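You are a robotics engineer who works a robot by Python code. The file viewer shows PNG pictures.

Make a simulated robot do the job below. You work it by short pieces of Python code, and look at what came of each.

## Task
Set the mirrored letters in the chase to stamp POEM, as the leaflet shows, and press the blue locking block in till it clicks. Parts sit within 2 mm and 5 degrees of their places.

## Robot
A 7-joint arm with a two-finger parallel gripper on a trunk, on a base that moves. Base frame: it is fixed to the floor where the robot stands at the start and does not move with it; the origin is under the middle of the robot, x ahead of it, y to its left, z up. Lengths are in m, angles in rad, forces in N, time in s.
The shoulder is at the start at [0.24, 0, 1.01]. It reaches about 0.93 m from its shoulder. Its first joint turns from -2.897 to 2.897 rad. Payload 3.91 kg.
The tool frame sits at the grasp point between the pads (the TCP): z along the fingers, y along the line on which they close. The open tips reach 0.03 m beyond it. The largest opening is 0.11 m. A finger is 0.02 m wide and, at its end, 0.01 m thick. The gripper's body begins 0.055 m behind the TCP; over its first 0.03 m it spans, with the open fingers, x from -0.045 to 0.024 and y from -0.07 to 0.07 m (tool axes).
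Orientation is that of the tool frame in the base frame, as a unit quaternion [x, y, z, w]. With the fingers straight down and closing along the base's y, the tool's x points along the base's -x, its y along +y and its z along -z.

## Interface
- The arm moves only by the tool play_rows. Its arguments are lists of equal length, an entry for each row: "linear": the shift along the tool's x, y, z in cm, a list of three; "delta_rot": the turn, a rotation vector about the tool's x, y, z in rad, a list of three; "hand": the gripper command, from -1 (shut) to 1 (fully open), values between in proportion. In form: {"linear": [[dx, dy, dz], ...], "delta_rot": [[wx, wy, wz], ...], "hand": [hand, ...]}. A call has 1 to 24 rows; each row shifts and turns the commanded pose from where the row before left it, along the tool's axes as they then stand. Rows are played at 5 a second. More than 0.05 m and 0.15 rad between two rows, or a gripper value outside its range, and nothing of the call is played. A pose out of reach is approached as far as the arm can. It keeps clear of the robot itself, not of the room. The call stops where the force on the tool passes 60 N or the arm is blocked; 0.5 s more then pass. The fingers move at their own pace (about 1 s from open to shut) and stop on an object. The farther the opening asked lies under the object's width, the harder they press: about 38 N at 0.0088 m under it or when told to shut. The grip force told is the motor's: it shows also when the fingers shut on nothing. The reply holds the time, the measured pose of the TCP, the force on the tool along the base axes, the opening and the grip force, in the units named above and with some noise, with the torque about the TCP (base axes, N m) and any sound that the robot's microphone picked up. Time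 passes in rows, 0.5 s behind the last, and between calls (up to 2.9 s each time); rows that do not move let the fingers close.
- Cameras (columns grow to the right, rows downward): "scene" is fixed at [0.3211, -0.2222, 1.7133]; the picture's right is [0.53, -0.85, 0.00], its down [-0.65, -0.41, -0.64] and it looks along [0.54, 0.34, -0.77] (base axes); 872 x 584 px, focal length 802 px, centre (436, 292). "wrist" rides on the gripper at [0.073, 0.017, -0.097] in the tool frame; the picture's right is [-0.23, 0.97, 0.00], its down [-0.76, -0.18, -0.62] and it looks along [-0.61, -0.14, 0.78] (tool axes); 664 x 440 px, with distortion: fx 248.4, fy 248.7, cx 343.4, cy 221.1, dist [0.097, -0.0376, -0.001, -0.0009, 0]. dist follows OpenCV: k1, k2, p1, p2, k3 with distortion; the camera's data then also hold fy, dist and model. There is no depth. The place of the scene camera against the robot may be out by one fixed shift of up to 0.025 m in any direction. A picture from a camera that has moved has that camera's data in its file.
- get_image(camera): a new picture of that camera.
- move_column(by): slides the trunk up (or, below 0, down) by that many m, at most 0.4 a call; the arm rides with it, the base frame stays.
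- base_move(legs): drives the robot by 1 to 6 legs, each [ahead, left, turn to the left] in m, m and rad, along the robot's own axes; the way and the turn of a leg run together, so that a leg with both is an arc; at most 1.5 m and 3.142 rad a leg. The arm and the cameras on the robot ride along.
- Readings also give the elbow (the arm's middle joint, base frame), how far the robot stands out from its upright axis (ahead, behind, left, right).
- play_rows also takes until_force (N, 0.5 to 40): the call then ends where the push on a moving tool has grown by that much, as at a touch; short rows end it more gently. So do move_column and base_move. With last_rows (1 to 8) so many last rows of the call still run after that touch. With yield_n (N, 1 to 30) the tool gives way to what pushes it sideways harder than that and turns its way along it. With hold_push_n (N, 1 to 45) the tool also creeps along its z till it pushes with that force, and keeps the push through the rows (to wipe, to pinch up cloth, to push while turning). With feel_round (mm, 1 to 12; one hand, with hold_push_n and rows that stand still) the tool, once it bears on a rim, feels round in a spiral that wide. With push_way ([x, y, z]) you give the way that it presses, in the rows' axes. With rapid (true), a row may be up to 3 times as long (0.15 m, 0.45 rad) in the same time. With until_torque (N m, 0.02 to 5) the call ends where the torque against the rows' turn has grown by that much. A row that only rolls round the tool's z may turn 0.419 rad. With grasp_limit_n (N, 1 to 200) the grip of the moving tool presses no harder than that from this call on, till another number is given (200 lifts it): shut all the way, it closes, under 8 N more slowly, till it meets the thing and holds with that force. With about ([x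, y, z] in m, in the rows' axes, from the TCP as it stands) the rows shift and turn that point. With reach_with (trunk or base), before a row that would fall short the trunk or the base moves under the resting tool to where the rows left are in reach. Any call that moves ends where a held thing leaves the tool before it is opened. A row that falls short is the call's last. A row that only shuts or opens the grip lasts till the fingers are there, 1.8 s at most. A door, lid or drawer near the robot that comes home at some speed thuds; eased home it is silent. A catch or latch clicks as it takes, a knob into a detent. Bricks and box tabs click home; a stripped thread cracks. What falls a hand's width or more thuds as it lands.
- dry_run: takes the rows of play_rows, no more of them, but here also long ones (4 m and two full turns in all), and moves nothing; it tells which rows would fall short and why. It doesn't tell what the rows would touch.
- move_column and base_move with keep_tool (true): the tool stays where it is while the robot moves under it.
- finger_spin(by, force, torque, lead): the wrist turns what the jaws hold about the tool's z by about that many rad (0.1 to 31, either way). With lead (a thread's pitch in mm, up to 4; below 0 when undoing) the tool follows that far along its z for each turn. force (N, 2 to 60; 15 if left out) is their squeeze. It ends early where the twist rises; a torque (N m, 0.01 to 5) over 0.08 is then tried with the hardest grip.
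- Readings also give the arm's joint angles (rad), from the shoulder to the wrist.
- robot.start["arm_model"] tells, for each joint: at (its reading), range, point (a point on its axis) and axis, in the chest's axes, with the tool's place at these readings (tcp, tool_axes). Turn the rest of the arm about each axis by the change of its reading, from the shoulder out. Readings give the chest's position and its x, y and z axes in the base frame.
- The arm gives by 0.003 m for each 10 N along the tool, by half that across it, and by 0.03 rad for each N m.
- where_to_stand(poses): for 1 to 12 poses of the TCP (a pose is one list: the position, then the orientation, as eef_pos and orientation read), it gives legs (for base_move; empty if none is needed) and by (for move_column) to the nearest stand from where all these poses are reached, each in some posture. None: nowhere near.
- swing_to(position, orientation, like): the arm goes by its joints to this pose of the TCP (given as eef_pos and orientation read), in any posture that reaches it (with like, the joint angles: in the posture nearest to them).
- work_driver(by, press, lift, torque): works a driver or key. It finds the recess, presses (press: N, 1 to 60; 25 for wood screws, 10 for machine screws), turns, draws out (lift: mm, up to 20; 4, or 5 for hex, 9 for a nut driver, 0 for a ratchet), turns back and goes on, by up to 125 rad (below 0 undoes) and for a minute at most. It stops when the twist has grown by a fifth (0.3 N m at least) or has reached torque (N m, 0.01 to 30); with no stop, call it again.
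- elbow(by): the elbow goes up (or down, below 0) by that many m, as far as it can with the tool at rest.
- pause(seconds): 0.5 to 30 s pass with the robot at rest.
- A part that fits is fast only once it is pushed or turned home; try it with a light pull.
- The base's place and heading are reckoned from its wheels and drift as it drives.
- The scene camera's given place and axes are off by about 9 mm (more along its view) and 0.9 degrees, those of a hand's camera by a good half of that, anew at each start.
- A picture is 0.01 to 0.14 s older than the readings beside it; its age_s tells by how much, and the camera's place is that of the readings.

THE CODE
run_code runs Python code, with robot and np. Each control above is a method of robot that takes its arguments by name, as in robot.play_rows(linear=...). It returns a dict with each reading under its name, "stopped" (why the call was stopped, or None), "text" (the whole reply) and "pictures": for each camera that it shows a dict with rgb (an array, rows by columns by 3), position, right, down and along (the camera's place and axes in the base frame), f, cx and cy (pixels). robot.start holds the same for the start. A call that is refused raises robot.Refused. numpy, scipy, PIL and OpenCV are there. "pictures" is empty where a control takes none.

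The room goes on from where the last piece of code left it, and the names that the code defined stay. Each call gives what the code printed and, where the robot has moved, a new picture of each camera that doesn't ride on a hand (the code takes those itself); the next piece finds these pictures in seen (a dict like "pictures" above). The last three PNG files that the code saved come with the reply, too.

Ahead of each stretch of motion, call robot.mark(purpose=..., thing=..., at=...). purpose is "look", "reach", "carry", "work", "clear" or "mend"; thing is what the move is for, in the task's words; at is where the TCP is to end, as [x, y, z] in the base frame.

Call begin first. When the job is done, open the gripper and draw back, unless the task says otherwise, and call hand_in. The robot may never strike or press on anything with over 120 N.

Request:
begin()

```text
The code runs in /workdir/runs/start0.
clock: 0.0
eef_pos: [0.3134, 0.3653, 1.1108]
orientation: [0.0, 1.0, 0.0, 0.0]
wrist_force: [-0.4, -0.7, 0.2]
ft_torque: [-0.01, 0.03, 0.0]
opening: 0.1103
grip_force: 0.1
joint angles: [-0.311, 1.963, -0.991, 1.878, -0.981, 1.946, -0.719]
elbow: [0.5428, 0.1288, 1.1647]
trunk travel left (down, up): [-0.525, 0.157]
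robot x, y, heading: [0.0003, 0.0011, -0.003]
stands out: [0.613, 0.34, 0.436, 0.34]
chest position: [0.1398, -0.0004, 1.0102]
chest axes: [[1.0, 0.0, 0.0], [0.0, 1.0, 0.0], [0.0, 0.0, 1.0]]
at 0 s; pictures: scene
```

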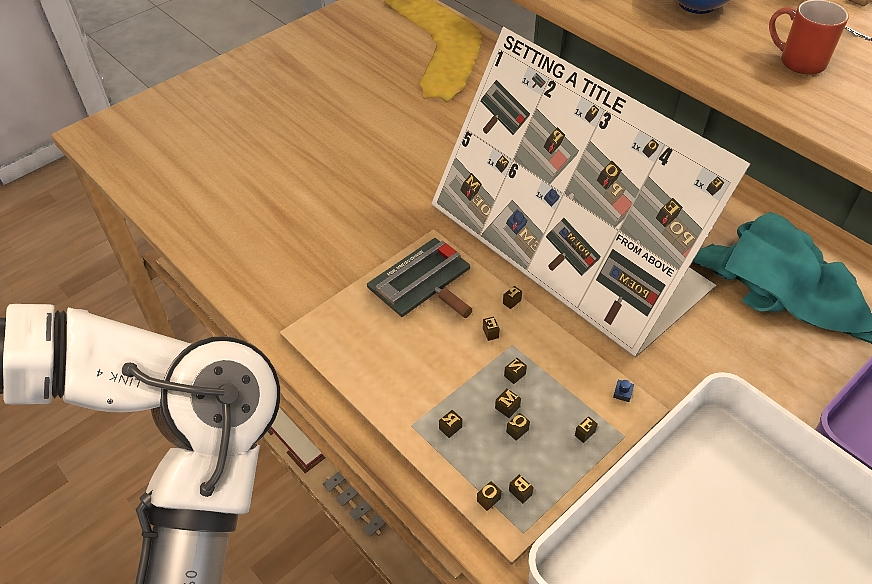

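```python
from PIL import Image
import cv2
print(robot.start.keys())
print(robot.start['arm_model'])
p=robot.start['pictures']['scene']
print({k:v for k,v in p.items() if k!='rgb'})
S0=p
im=Image.fromarray(p['rgb'])
im.crop((420,10,760,360)).resize((1360,1400),Image.LANCZOS).save('leaf.png')
im.crop((340,210,660,530)).resize((1280,1280),Image.LANCZOS).save('parts.png')
w=robot.get_image(camera='wrist')
print(w.keys())
W0=w['pictures']['wrist']
print({k:v for k,v in W0.items() if k!='rgb'})
Image.fromarray(W0['rgb']).save('w.png')
```

```text
dict_keys(['stopped', 'text', 'clock', 'eef_pos', 'orientation', 'wrist_force', 'ft_torque', 'opening', 'grip_force', 'joint angles', 'elbow', 'trunk travel left (down, up)', 'robot x, y, heading', 'stands out', 'chest position', 'chest axes', 'pictures', 'arm_model'])
{'at': [-0.31137, 1.9628, -0.99135, 1.87797, -0.98122, 1.94639, -0.7189], 'range': [[-2.86234, 2.86234], [-1.15192, 2.16421], [-2.56563, 2.56563], [0.03491, 2.56563], [-2.86234, 2.86234], [-2.00713, 2.00713], [-3.00197, 3.00197]], 'point': [[0.1, 0.0, 0.1], [0.1, 0.0, 0.0], [0.195, 0.0306, 0.0413], [0.4006, 0.1278, 0.1554], [0.3447, 0.2157, 0.2159], [0.1733, 0.3656, 0.3057], [0.1733, 0.3656, 0.2357]], 'axis': [[0.0, 0.0, -1.0], [0.3064, -0.9519, 0.0], [0.8797, 0.2832, 0.3821], [-0.1365, -0.6192, 0.7733], [-0.7002, 0.6125, 0.3668], [-0.6584, -0.7527, 0.0], [0.0, 0.0, -1.0]], 'slides': [False, False, False, False, False, False, False], 'tcp': [0.1733, 0.3656, 0.1007], 'tool_axes': [[-1.0, -0.0002, 0.0], [-0.0002, 1.0, 0.0], [0.0, 0.0, -1.0]]}
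{'position': array([ 0.3211, -0.2222,  1.7133]), 'right': array([ 0.528 , -0.8492,  0.    ]), 'down': array([-0.6544, -0.4069, -0.6374]), 'along': array([ 0.5413,  0.3366, -0.7705]), 'f': 802.3, 'cx': 436.0, 'cy': 292.0, 'age_s': 0.083}
dict_keys(['stopped', 'text', 'taken', 'pictures'])
{'position': array([0.2404, 0.3838, 1.2085]), 'right': array([ 2.269e-01,  9.739e-01, -5.000e-04]), 'down': array([ 0.7609, -0.1771,  0.6242]), 'along': array([ 0.6078, -0.142 , -0.7813]), 'f': 248.4, 'cx': 343.4, 'cy': 221.1, 'fy': 248.7, 'dist': array([ 0.097 , -0.0376, -0.001 , -0.0009,  0.    ]), 'model': 'radial', 'age_s': 0.087}
at 0 s; pictures: leaf.png, parts.png, w.png
```

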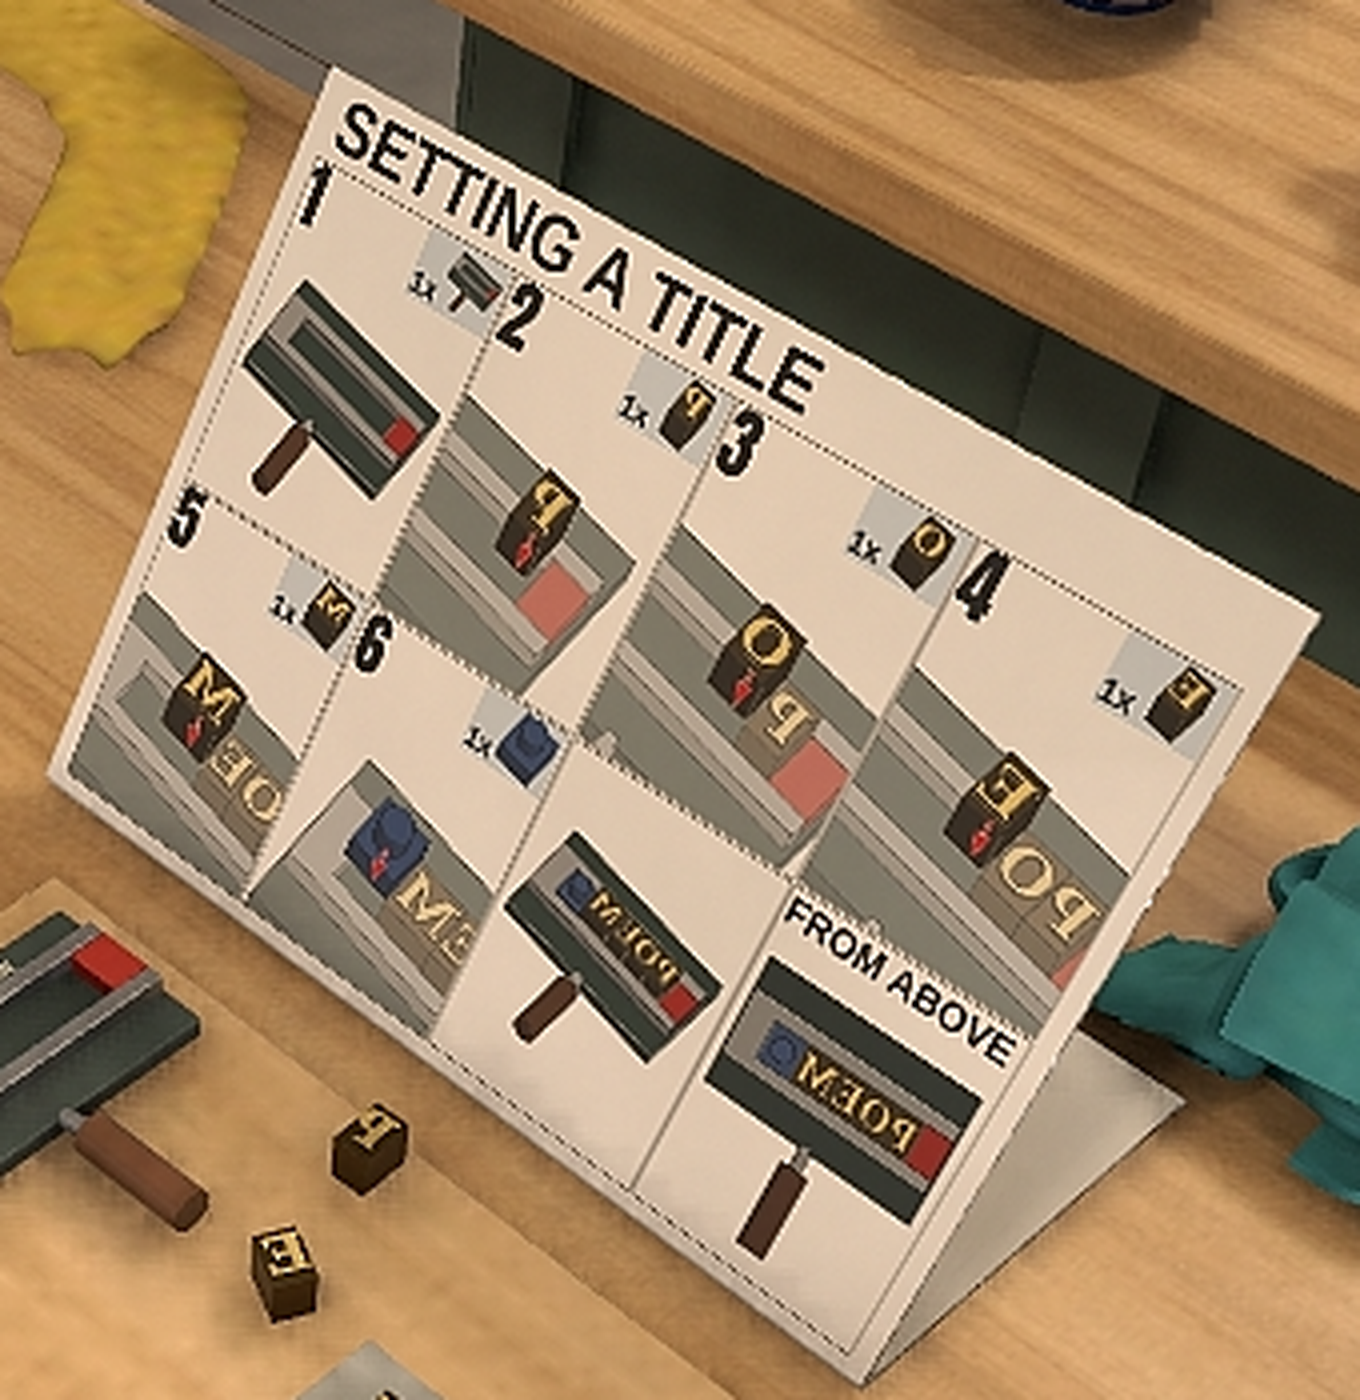

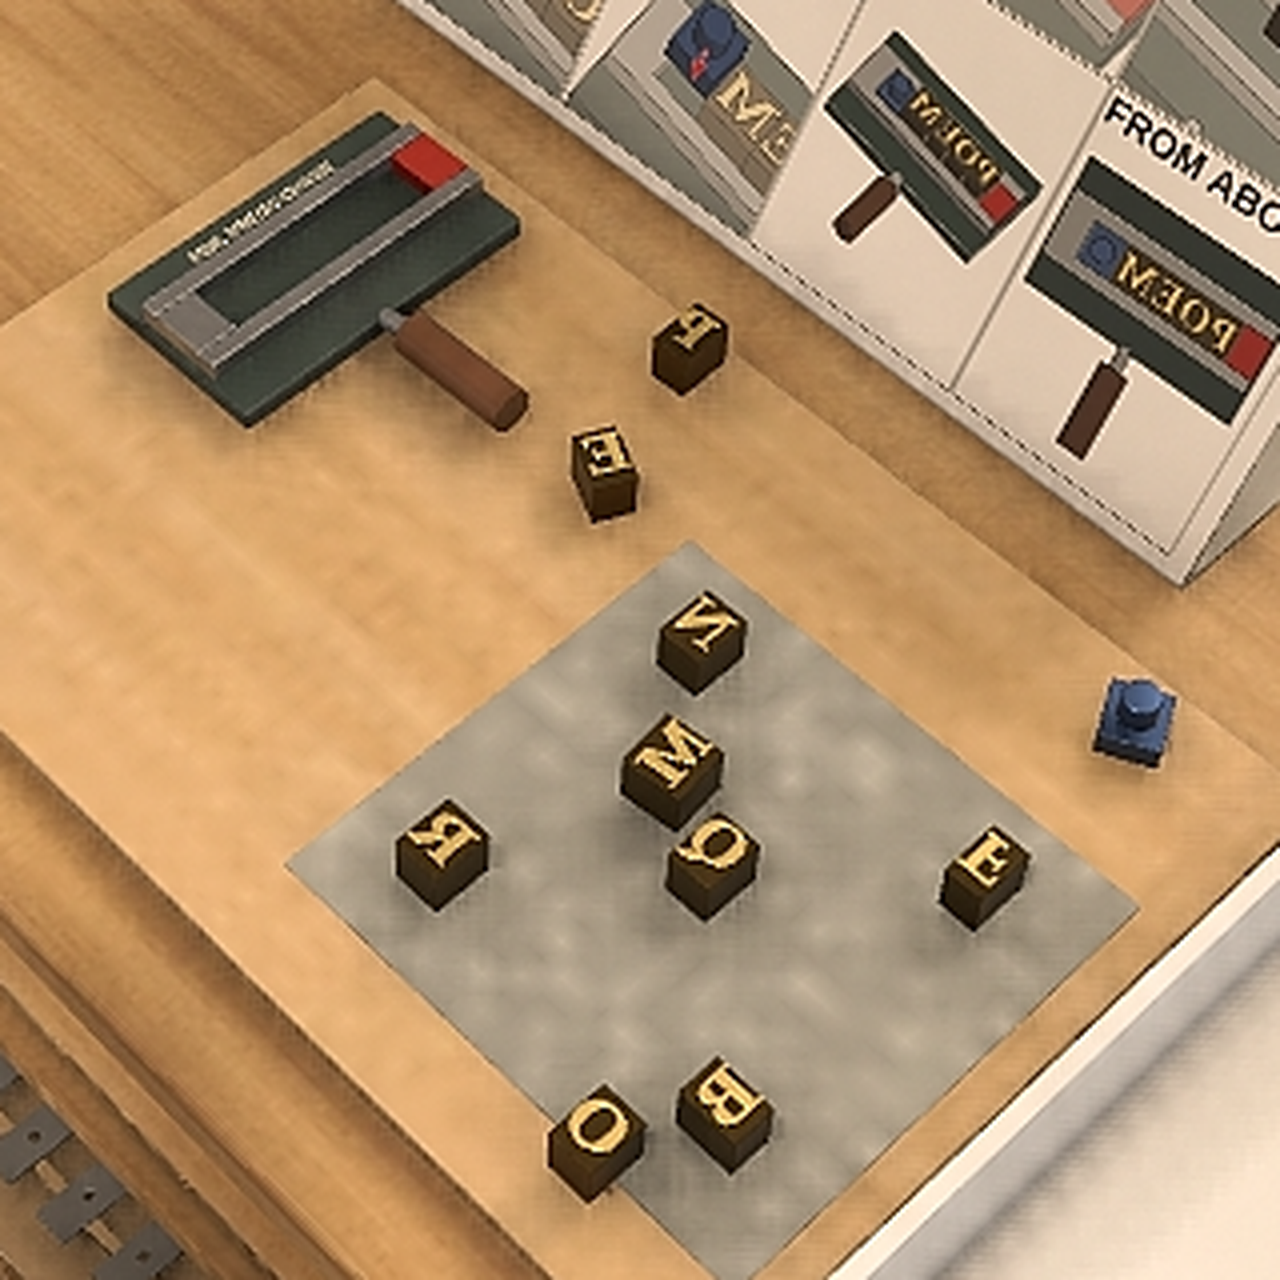

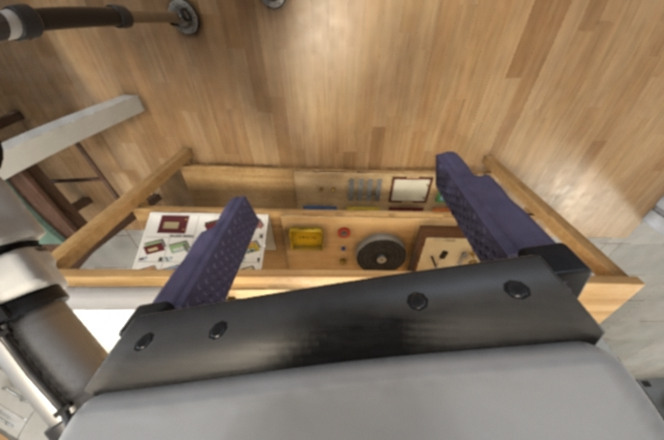

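```python
def grab(cam,n=1):
    ims=[]
    for i in range(n):
        p=robot.get_image(camera=cam)['pictures'][cam]
        ims.append(p['rgb'].astype(float))
    q=dict(p); q['rgb']=np.clip(np.mean(ims,0)+.5,0,255).astype(np.uint8); q['std']=np.std(ims,0).mean()
    return q
S0=grab('scene',8)
print(S0['std'])
im=Image.fromarray(S0['rgb'])
cs=[(512,296),(491,328),(515,370),(508,402),(518,426),(586,429),(450,423),(521,487),(489,495),(623,390)]
sheet=Image.new('RGB',(5*320,2*320))
for i,(u,v) in enumerate(cs):
    sheet.paste(im.crop((u-20,v-20,u+20,v+20)).resize((320,320),Image.BICUBIC),((i%5)*320,(i//5)*320))
sheet.save('letters.png')
im.crop((355,225,485,330)).resize((1300,1050),Image.BICUBIC).save('chase.png')
im.crop((580,220,690,340)).resize((1100,1200),Image.BICUBIC).save('above.png')
```

```text
0.7005186932565178
at 0 s; pictures: letters.png, chase.png, above.png
```

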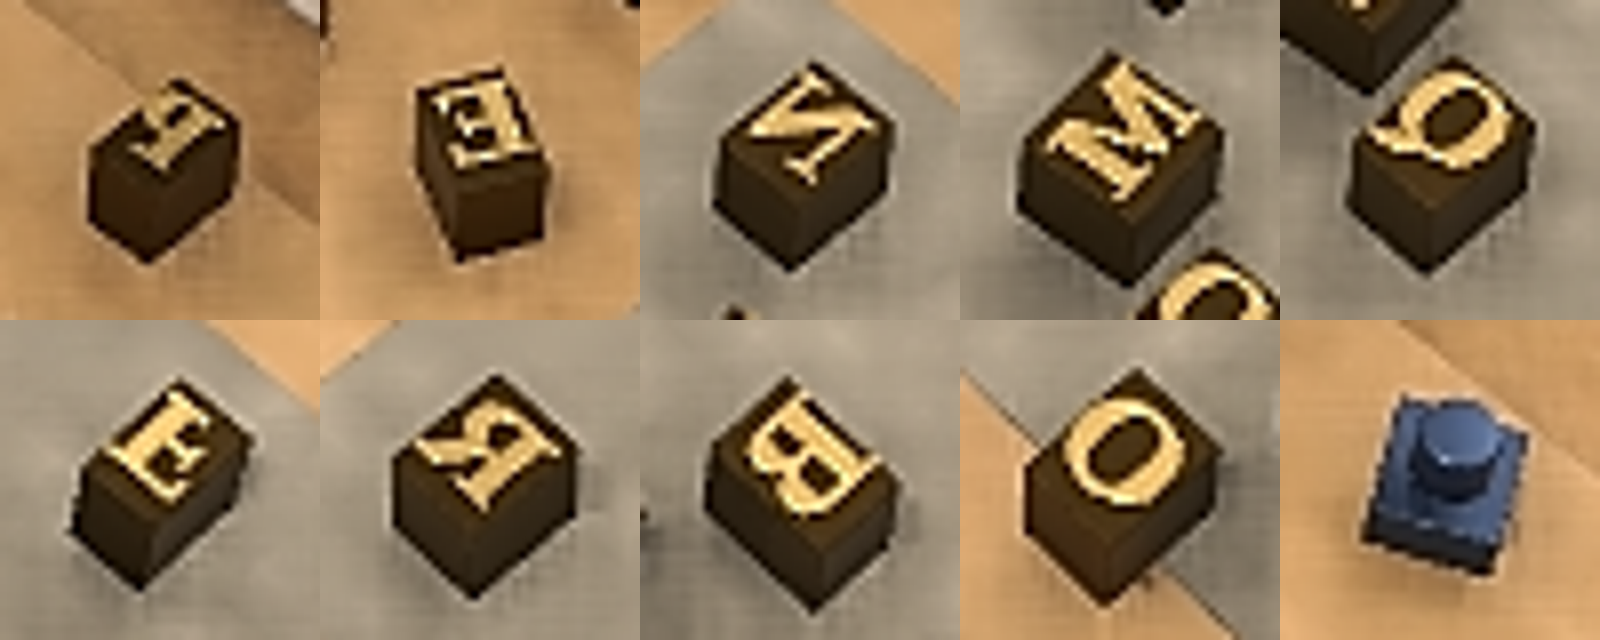

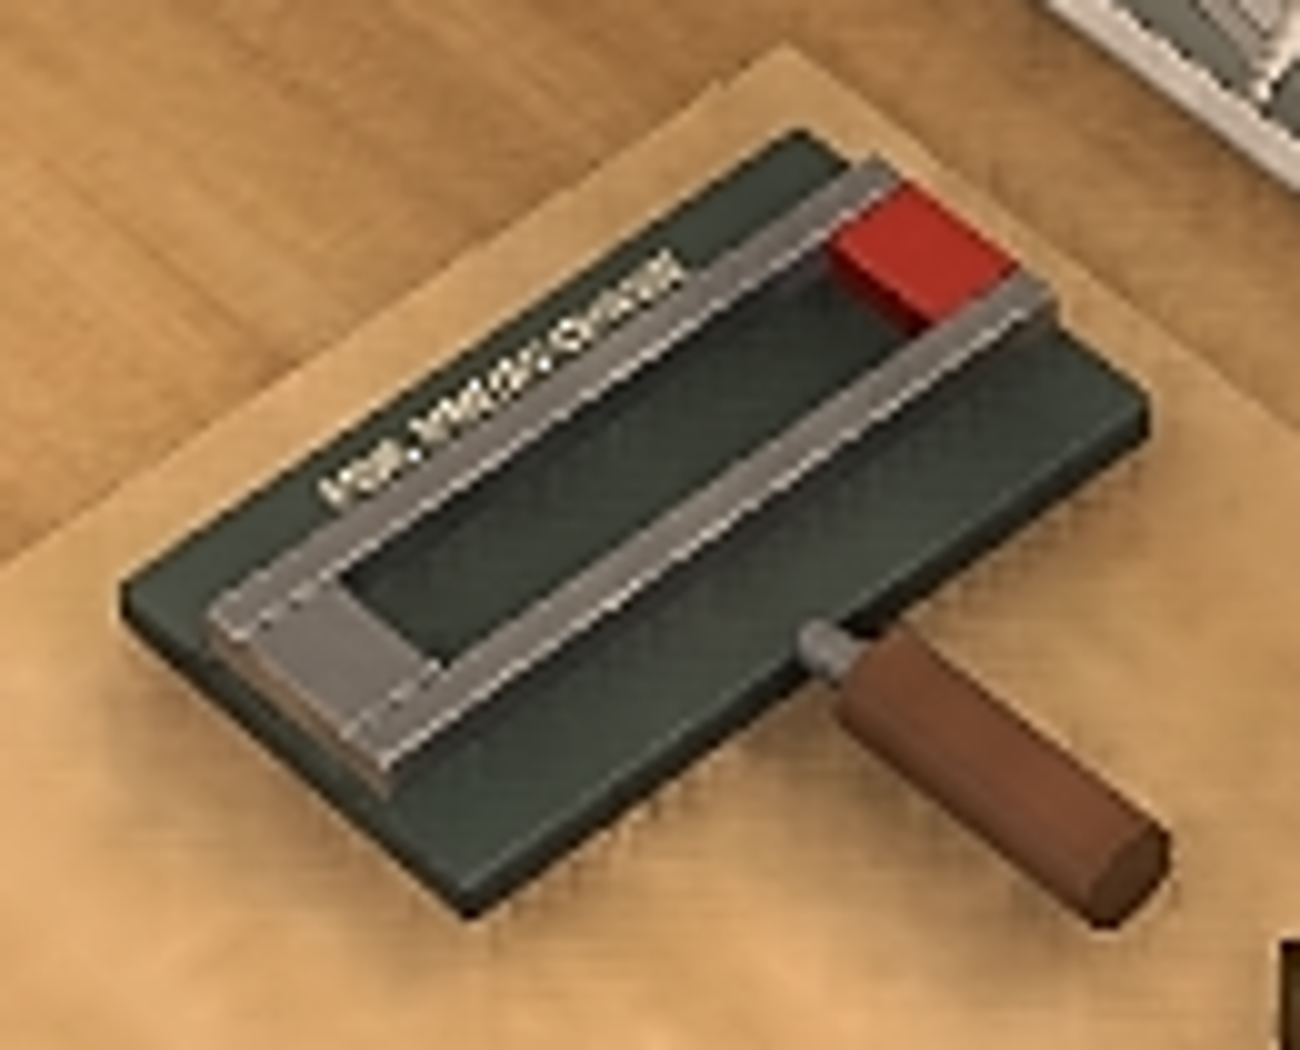

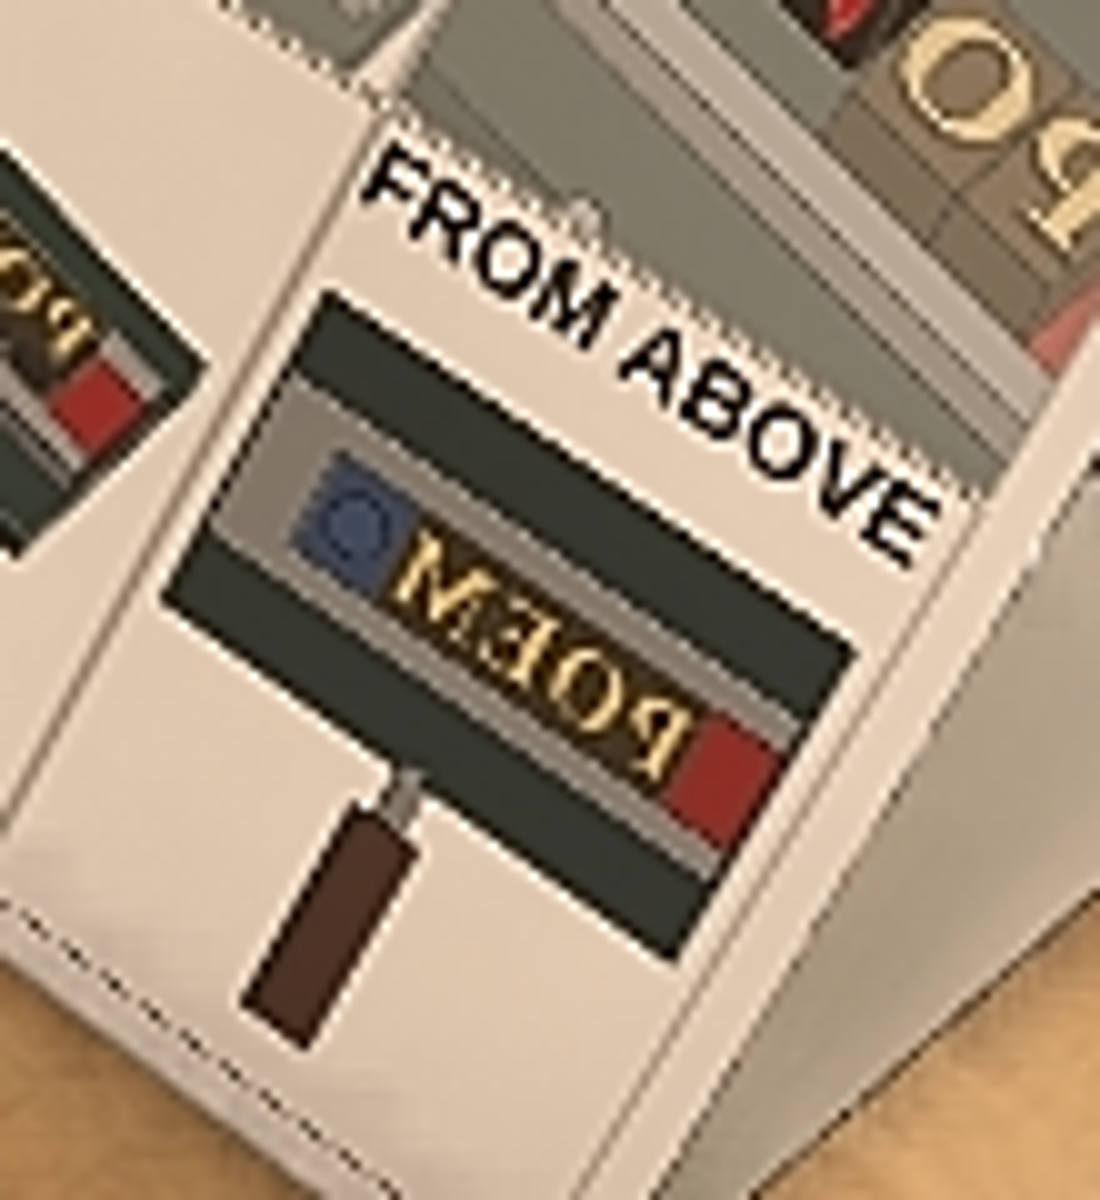

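```python
from scipy.spatial.transform import Rotation as Rot
def camR(p): return np.array([p['right'],p['down'],p['along']],float).T
def ray(p,uv):
    uv=np.array(uv,float).reshape(-1,2)
    K=np.array([[p['f'],0,p['cx']],[0,p.get('fy',p['f']),p['cy']],[0,0,1]])
    d=np.array(p.get('dist',np.zeros(5)),float)
    n=cv2.undistortPointsIter(uv.reshape(-1,1,2),K,d,None,None,(3,50,1e-9)).reshape(-1,2)
    r=np.c_[n,np.ones(len(n))]@camR(p).T
    return r/np.linalg.norm(r,axis=1,keepdims=True)
def onz(p,uv,z):
    r=ray(p,uv); o=np.array(p['position'])
    return o+r*((z-o[2])/r[:,2])[:,None]
def proj(p,X):
    X=np.array(X,float).reshape(-1,3)
    c=(X-np.array(p['position']))@camR(p)
    x=c[:,0]/c[:,2]; y=c[:,1]/c[:,2]
    k1,k2,p1,p2,k3=p.get('dist',np.zeros(5))
    r2=x*x+y*y; s=1+k1*r2+k2*r2**2+k3*r2**3
    xd=x*s+2*p1*x*y+p2*(r2+2*x*x); yd=y*s+p1*(r2+2*y*y)+2*p2*x*y
    return np.c_[p['f']*xd+p['cx'],p.get('fy',p['f'])*yd+p['cy']]
def tri(obs):
    A=np.zeros((3,3));b=np.zeros(3)
    for p,uv in obs:
        r=ray(p,uv)[0];M=np.eye(3)-np.outer(r,r);A+=M;b+=M@np.array(p['position'])
    X=np.linalg.solve(A,b)
    return X,[np.round(proj(p,X)[0]-uv,1) for p,uv in obs]
def ortho(p,x0,x1,y0,y1,z,res):
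    # picture: up = +x, left=+y
    xs=np.arange(x1,x0,-res); ys=np.arange(y1,y0,-res)
    Y,X=np.meshgrid(ys,xs)
    uv=proj(p,np.c_[X.ravel(),Y.ravel(),np.full(X.size,z)]).astype(np.float32)
    return cv2.remap(p['rgb'],uv[:,0].reshape(X.shape),uv[:,1].reshape(X.shape),cv2.INTER_CUBIC)
W0=grab('wrist',4)
Image.fromarray(W0['rgb']).crop((420,130,664,330)).resize((1220,1000),Image.BICUBIC).save('w.png')
Image.fromarray(S0['rgb']).crop((0,80,240,400)).resize((960,1280),Image.BICUBIC).save('s.png')
print(tri([(S0,(52,134)),(W0,(643,283))]))
```

```text
(array([0.92676461, 0.98239306, 0.78419142]), [array([-5.3, -4.9]), array([-6.7, -2.1])])
at 0 s; pictures: w.png, s.png
```

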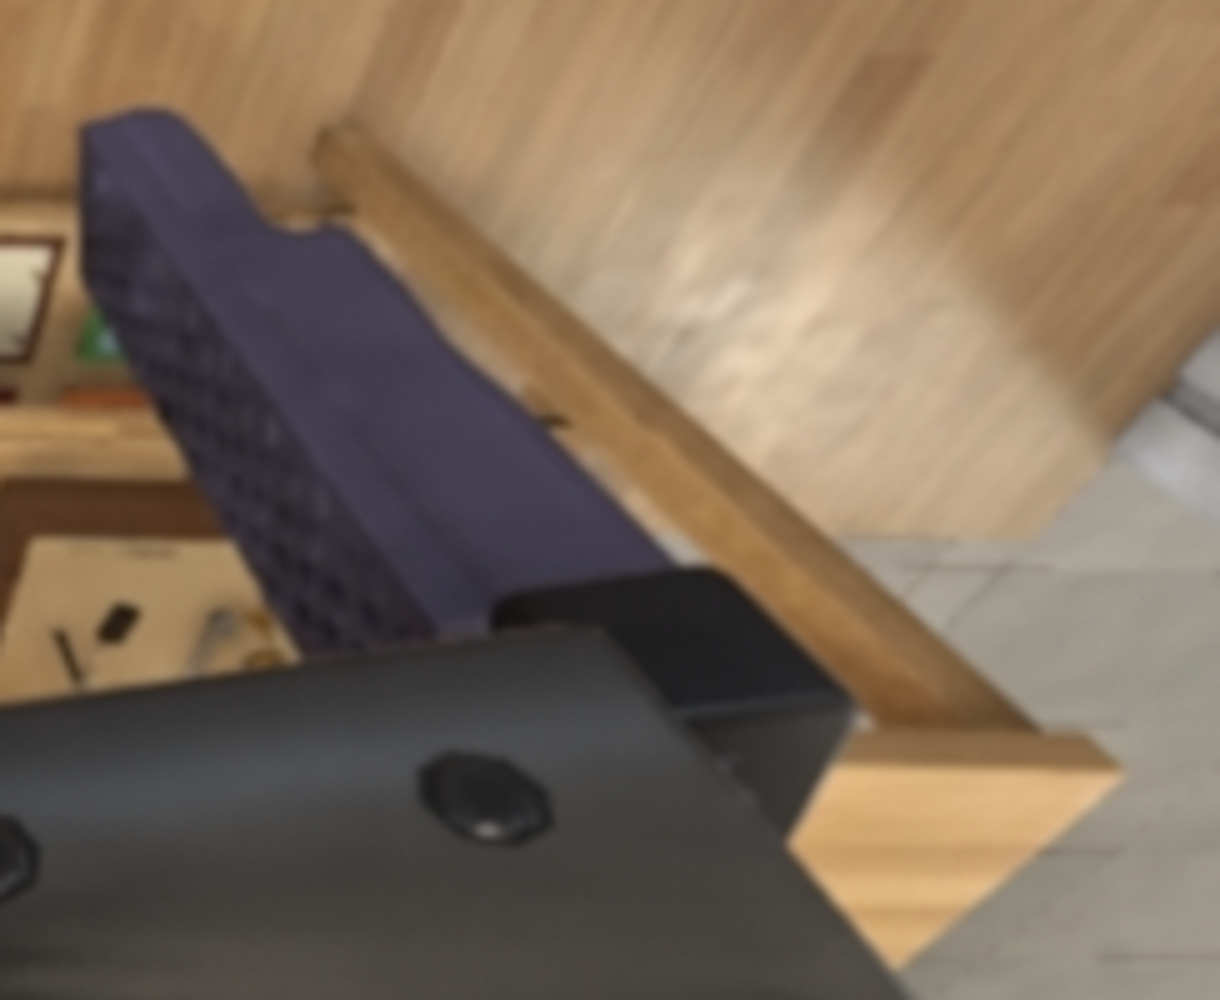

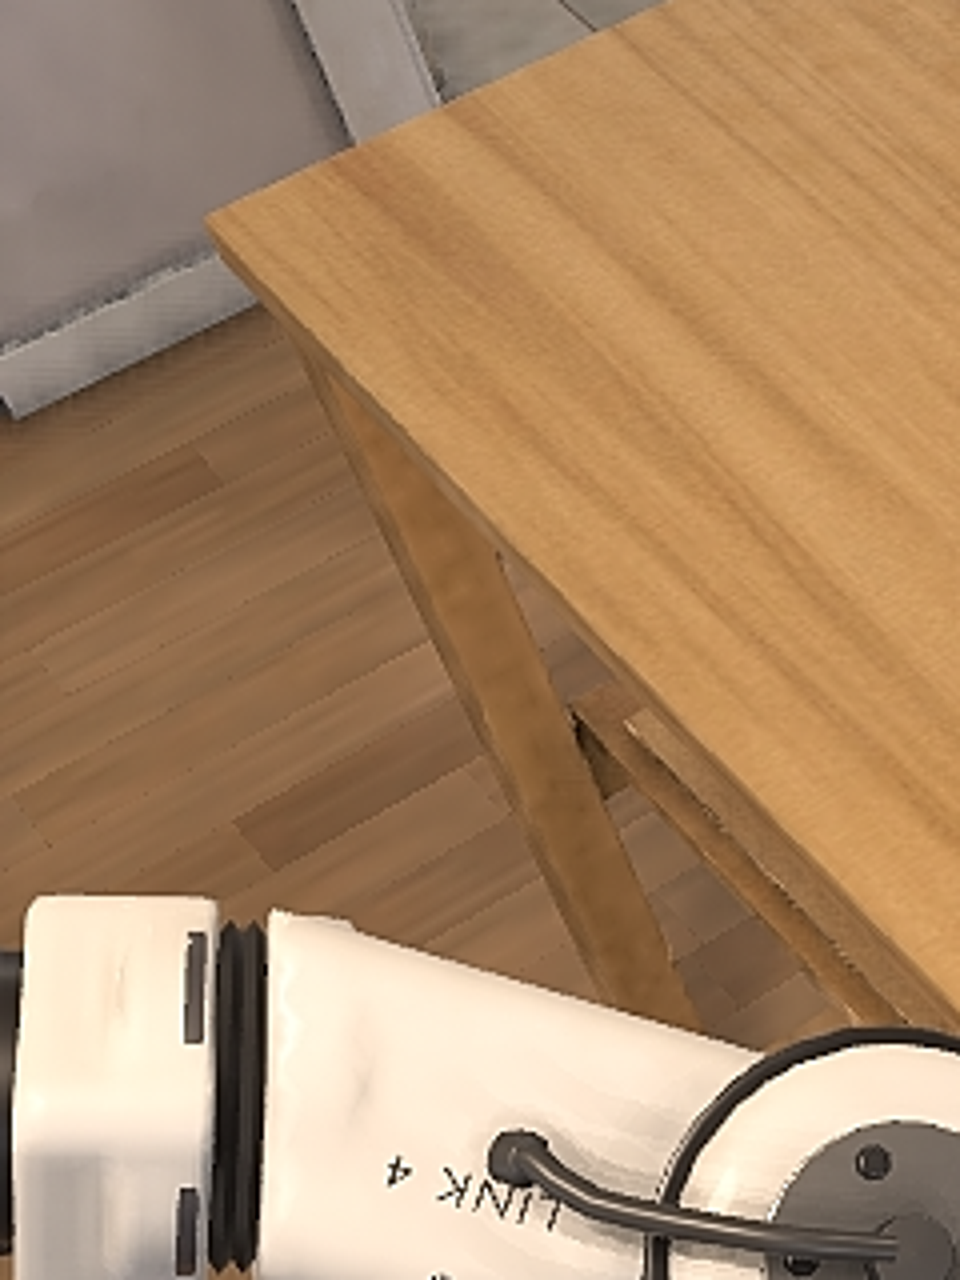

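```python
z=0.79
for n,uv in dict(edge1=(52,134),edge2=(280,395),edge3=(450,580),b1=(281,331),b2=(434,229),b3=(513,562),P=(512,292),E=(491,324),blue=(623,388),red=(448,250),grey=(388,289),leafL=(432,205),leafR=(635,356),M=(508,398),O=(489,491),E2=(586,425)).items():
    print(n,onz(S0,uv,z).round(3))
print(onz(W0,[(643,283),(600,283),(230,285),(80,285)],z))
o=ortho(S0,0.65,1.25,-0.25,0.55,z+0.02,0.0005)
Image.fromarray(o).save('o.png')
```

```text
edge1 [[0.919 0.956 0.79 ]]
edge2 [[0.705 0.265 0.79 ]]
edge3 [[ 0.613 -0.06   0.79 ]]
b1 [[0.791 0.332 0.79 ]]
b2 [[1.079 0.253 0.79 ]]
b3 [[ 0.67  -0.111  0.79 ]]
P [[1.03  0.085 0.79 ]]
E [[0.961 0.082 0.79 ]]
blue [[ 0.96  -0.124  0.79 ]]
red [[1.052 0.21  0.79 ]]
grey [[0.937 0.245 0.79 ]]
leafL [[1.124 0.285 0.79 ]]
leafR [[ 1.018 -0.117  0.79 ]]
M [[0.864 0.001 0.79 ]]
O [[ 0.733 -0.044  0.79 ]]
E2 [[ 0.881 -0.106  0.79 ]]
[[ 0.93027264  0.99429388  0.79      ]
 [ 0.90647384  0.89080324  0.79      ]
 [ 0.70833001 -0.03247516  0.79      ]
 [ 0.61709183 -0.38568598  0.79      ]]
at 0 s; pictures: o.png
```

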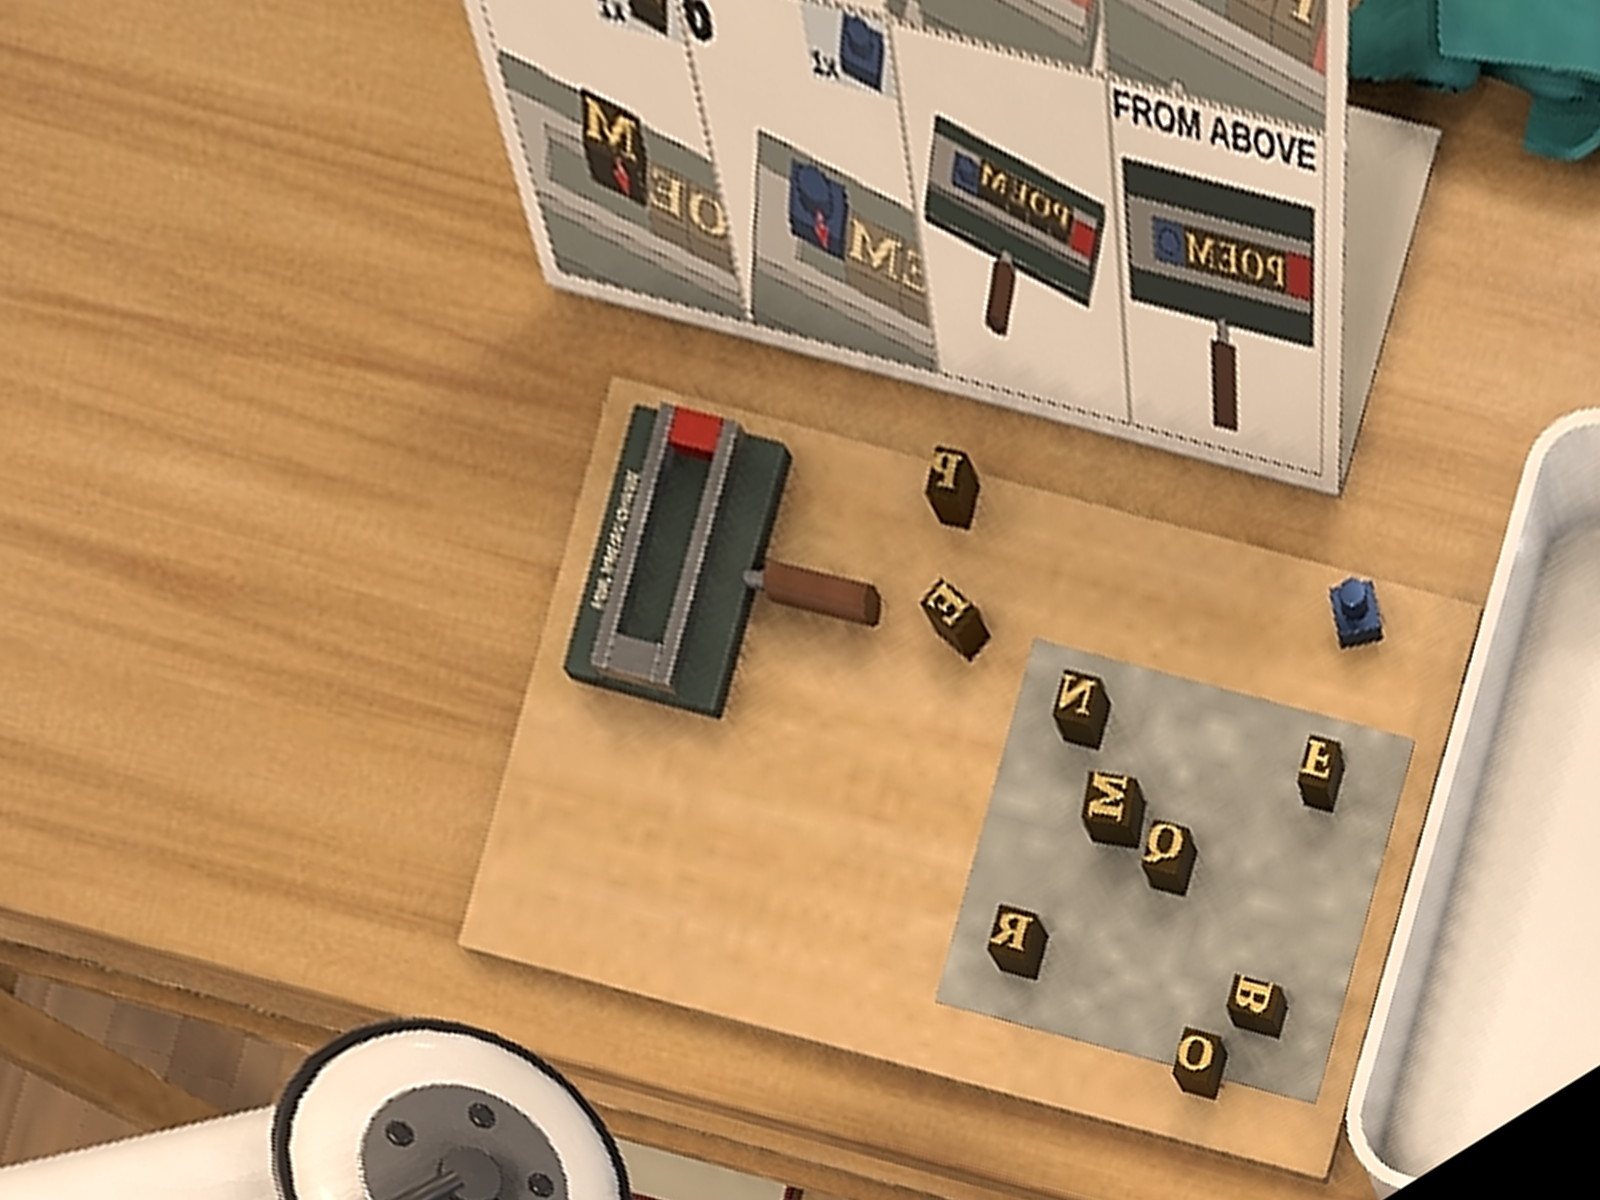

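```python
def Rdown(yaw):  # yaw about base z from default
    return Rot.from_euler('z',yaw)*Rot.from_quat([0,1,0,0])
zt=0.82
pts={n:onz(S0,uv,zt+0.025)[0] for n,uv in dict(P=(513,291.5),E=(490.5,324),M=(508.5,398),O=(489.5,491),blue=(624,386),red=(444,254),grey=(394,287)).items()}
for k,v in pts.items(): print(k,v.round(3))
d=np.radians
yaws=dict(P=d(-100),E=d(-50),M=d(-14),O=d(-104),blue=d(0),red=d(-14),grey=d(-14))
poses=[list(pts[k][:2])+[0.86]+list(Rdown(yaws[k]).as_quat()) for k in pts]
poses+= [list(pts[k][:2])+[0.95]+list(Rdown(yaws[k]).as_quat()) for k in ['P','O','red','blue']]
r=robot.where_to_stand(poses=[[float(x) for x in p] for p in poses]); print(r['text'])
o=ortho(S0,0.68,1.05,-0.18,0.14,zt+0.025,0.00025)
Image.fromarray(o).save('o.png')
```

```text
P [0.989 0.066 0.845]
E [0.922 0.064 0.845]
M [ 0.832 -0.013  0.845]
O [ 0.708 -0.055  0.845]
blue [ 0.926 -0.13   0.845]
red [0.999 0.185 0.845]
grey [0.908 0.212 0.845]
legs: [[0.225, 0.075, 0.0]]
by: 0.0
at 0 s; pictures: scene, o.png
```

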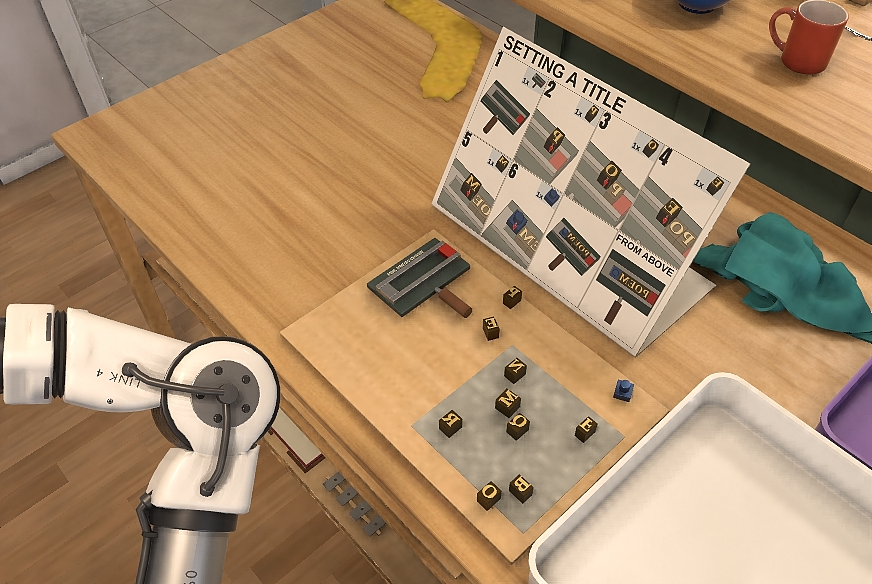

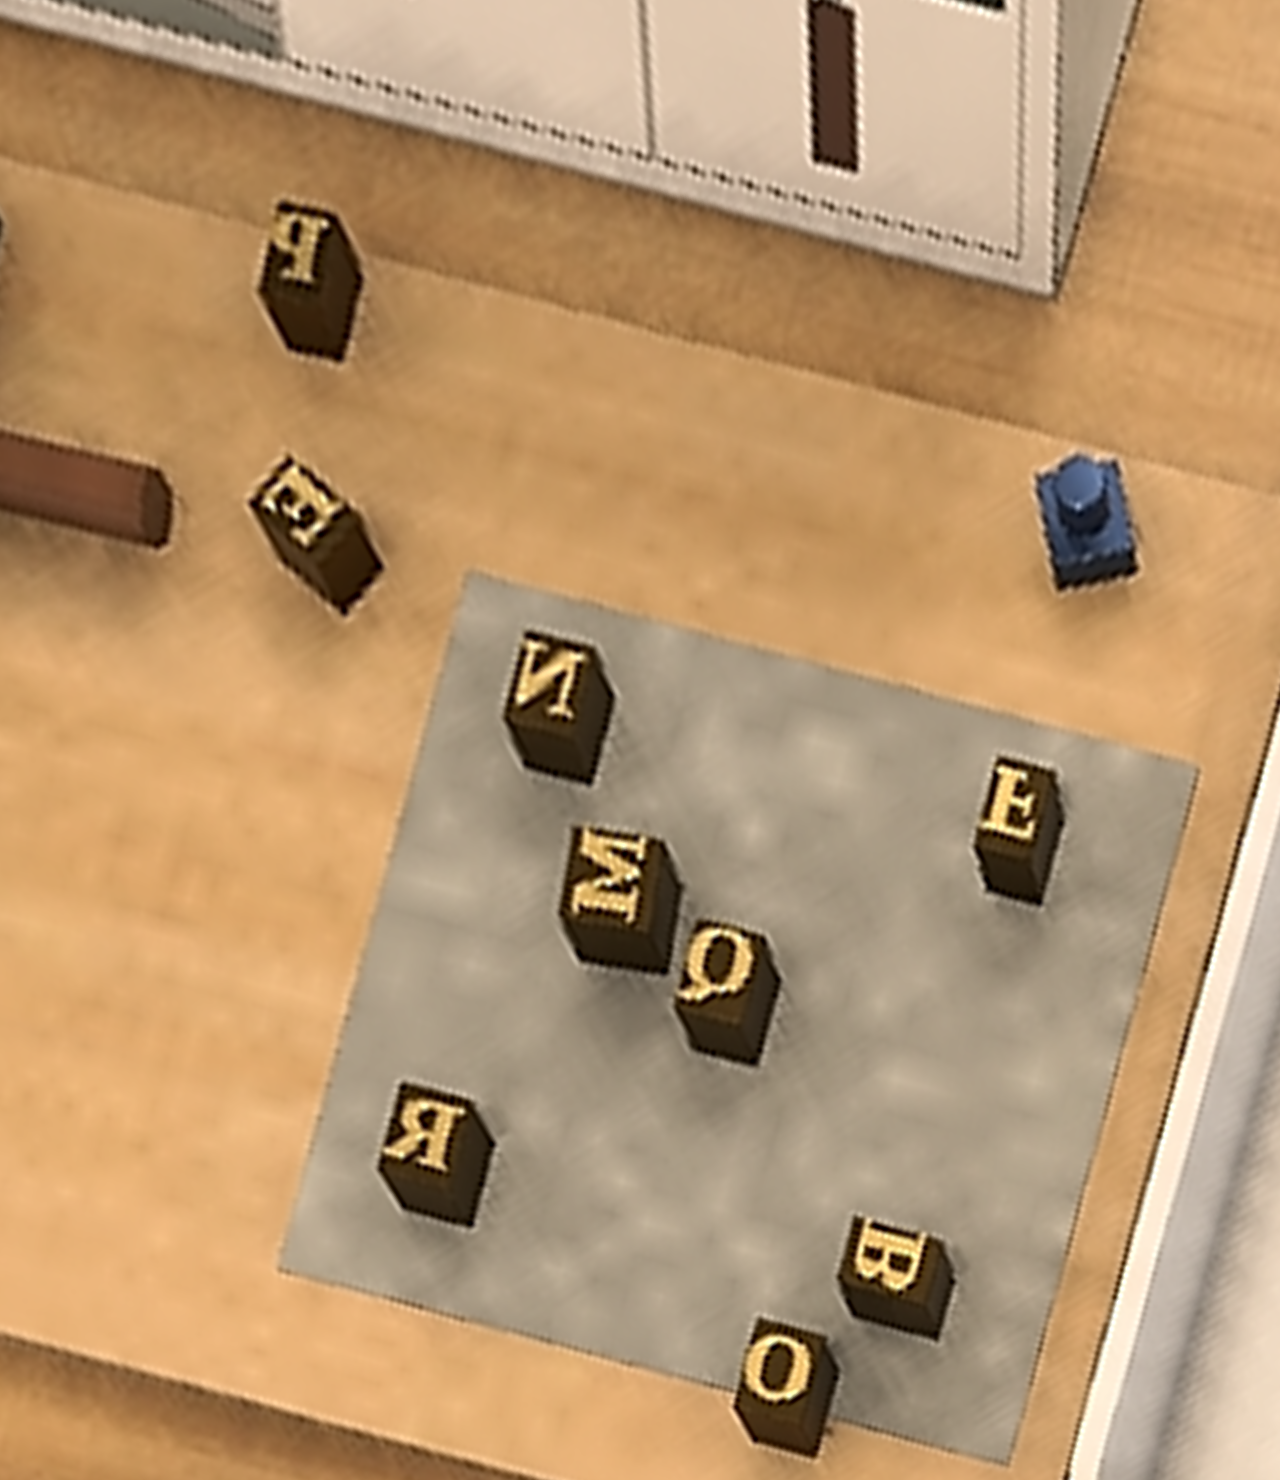

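```python
def rows_from(p0,R0,wps):
    lin=[];rot=[]
    p=np.array(p0,float);R=R0
    for q,Rq in wps:
        q=np.array(q,float)
        lin.append([float(x) for x in R.inv().apply(q-p)*100]); rot.append([float(x) for x in (R.inv()*Rq).as_rotvec()])
        p,R=q,Rq
    return lin,rot
st=robot.start
def test(shift,yO=-104,yM=-14,yB=15):
    sh=np.array([shift[0],shift[1],0])
    def W(k,z,y): return (np.array([pts[k][0],pts[k][1],z])-sh,Rdown(d(y)))
    wps=[W('grey',1.0,-40),W('P',0.92,-100),W('P',0.86,-100),W('red',0.9,-14),W('red',0.86,-14),W('O',0.92,yO),W('O',0.86,yO),W('red',0.88,-14),W('E',0.86,-50),W('red',0.88,-14),W('M',0.86,yM),W('grey',0.88,-14),W('blue',0.86,yB),W('grey',0.86,-14)]
    lin,rot=rows_from(st['eef_pos'],Rot.from_quat(st['orientation']),wps)
    r=robot.dry_run(linear=lin,delta_rot=rot,hand=[1]*len(lin))
    print(shift,r['text'])
test((0.225,0.075),yB=-75)
test((0.225,0.05),yB=-75)
test((0.25,0.075),yB=100)
```

```text
(0.225, 0.075) every row is in reach
(0.225, 0.05) would fall short: row 7 (row 7: joint 4 at its end (1 is at the shoulder); short by 0.009 m and 0.0 rad; another posture of the arm reaches the last pose; with reach_with the robot looks for a place from which the rows are in reach)
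(0.25, 0.075) would fall short: row 7, 13, 14 (row 7: joint 4 at its end (1 is at the shoulder); short by 0.041 m and 0.0 rad; another posture of the arm reaches the last pose; with reach_with the robot looks for a place from which the rows are in reach)
at 0 s; pictures: scene
```

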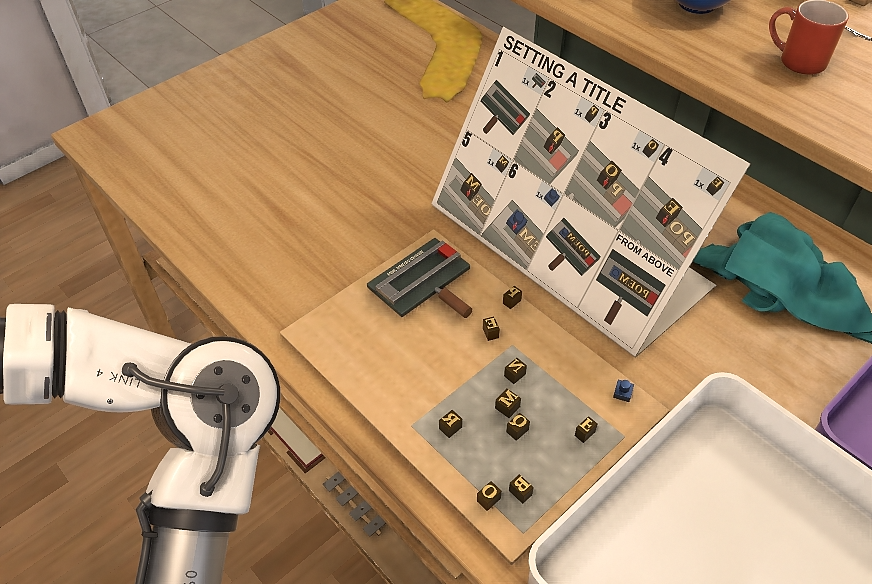

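```python
for s in [(0.19,0.075),(0.17,0.075),(0.15,0.075),(0.2,0.1)]:
    test(s,yB=-78)
test((0.19,0.075),yB=-78,yM=-190)
test((0.19,0.075),yB=-78,yM=160)
```

```text
(0.19, 0.075) every row is in reach
(0.17, 0.075) every row is in reach
(0.15, 0.075) every row is in reach
(0.2, 0.1) every row is in reach
(0.19, 0.075) every row is in reach
(0.19, 0.075) would fall short: row 11, 12 (row 11: joint 7 at its end (1 is at the shoulder); short by 0.167 m and 1.972 rad; another posture of the arm reaches the last pose; with reach_with the robot looks for a place from which the rows are in reach)
at 0 s; pictures: scene
```

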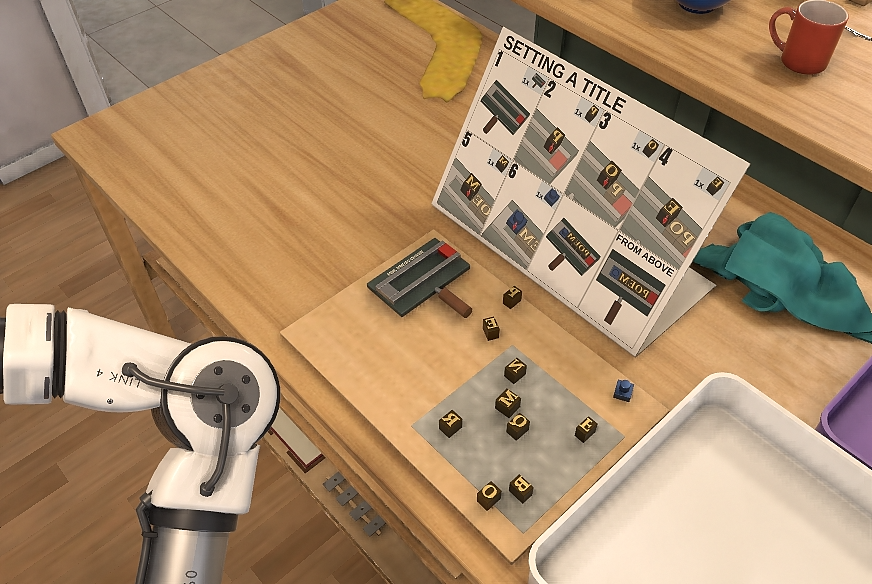

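```python
robot.mark(purpose='reach',thing='letter P',at=[0.989,0.066,0.86])
r=robot.base_move(legs=[[0.19,0.075,0.0]])
print(r['text'])
last=r
S1=grab('scene',4); print(S1['position'],S1['along'])
W1=grab('wrist',3)
Image.fromarray(W1['rgb']).resize((1328,880),Image.BICUBIC).save('w.png')
```

```text
clock: 1.9
eef_pos: [0.503, 0.4396, 1.1105]
orientation: [-0.001, 1.0, 0.0, 0.0]
wrist_force: [0.0, 0.3, -0.4]
ft_torque: [0.0, 0.01, 0.01]
opening: 0.1103
grip_force: 0.0
joint angles: [-0.311, 1.963, -0.991, 1.878, -0.981, 1.946, -0.719]
elbow: [0.7315, 0.1997, 1.1671]
trunk travel left (down, up): [-0.525, 0.157]
robot x, y, heading: [0.1889, 0.0773, -0.0]
stands out: [0.613, 0.34, 0.436, 0.34]
chest position: [0.3303, 0.0731, 1.0108]
chest axes: [[1.0, 0.0008, -0.0002], [-0.0008, 1.0, 0.0], [0.0002, 0.0, 1.0]]
[ 0.3211 -0.2222  1.7133] [ 0.5413  0.3366 -0.7705]
at 2 s; pictures: scene, w.png
```

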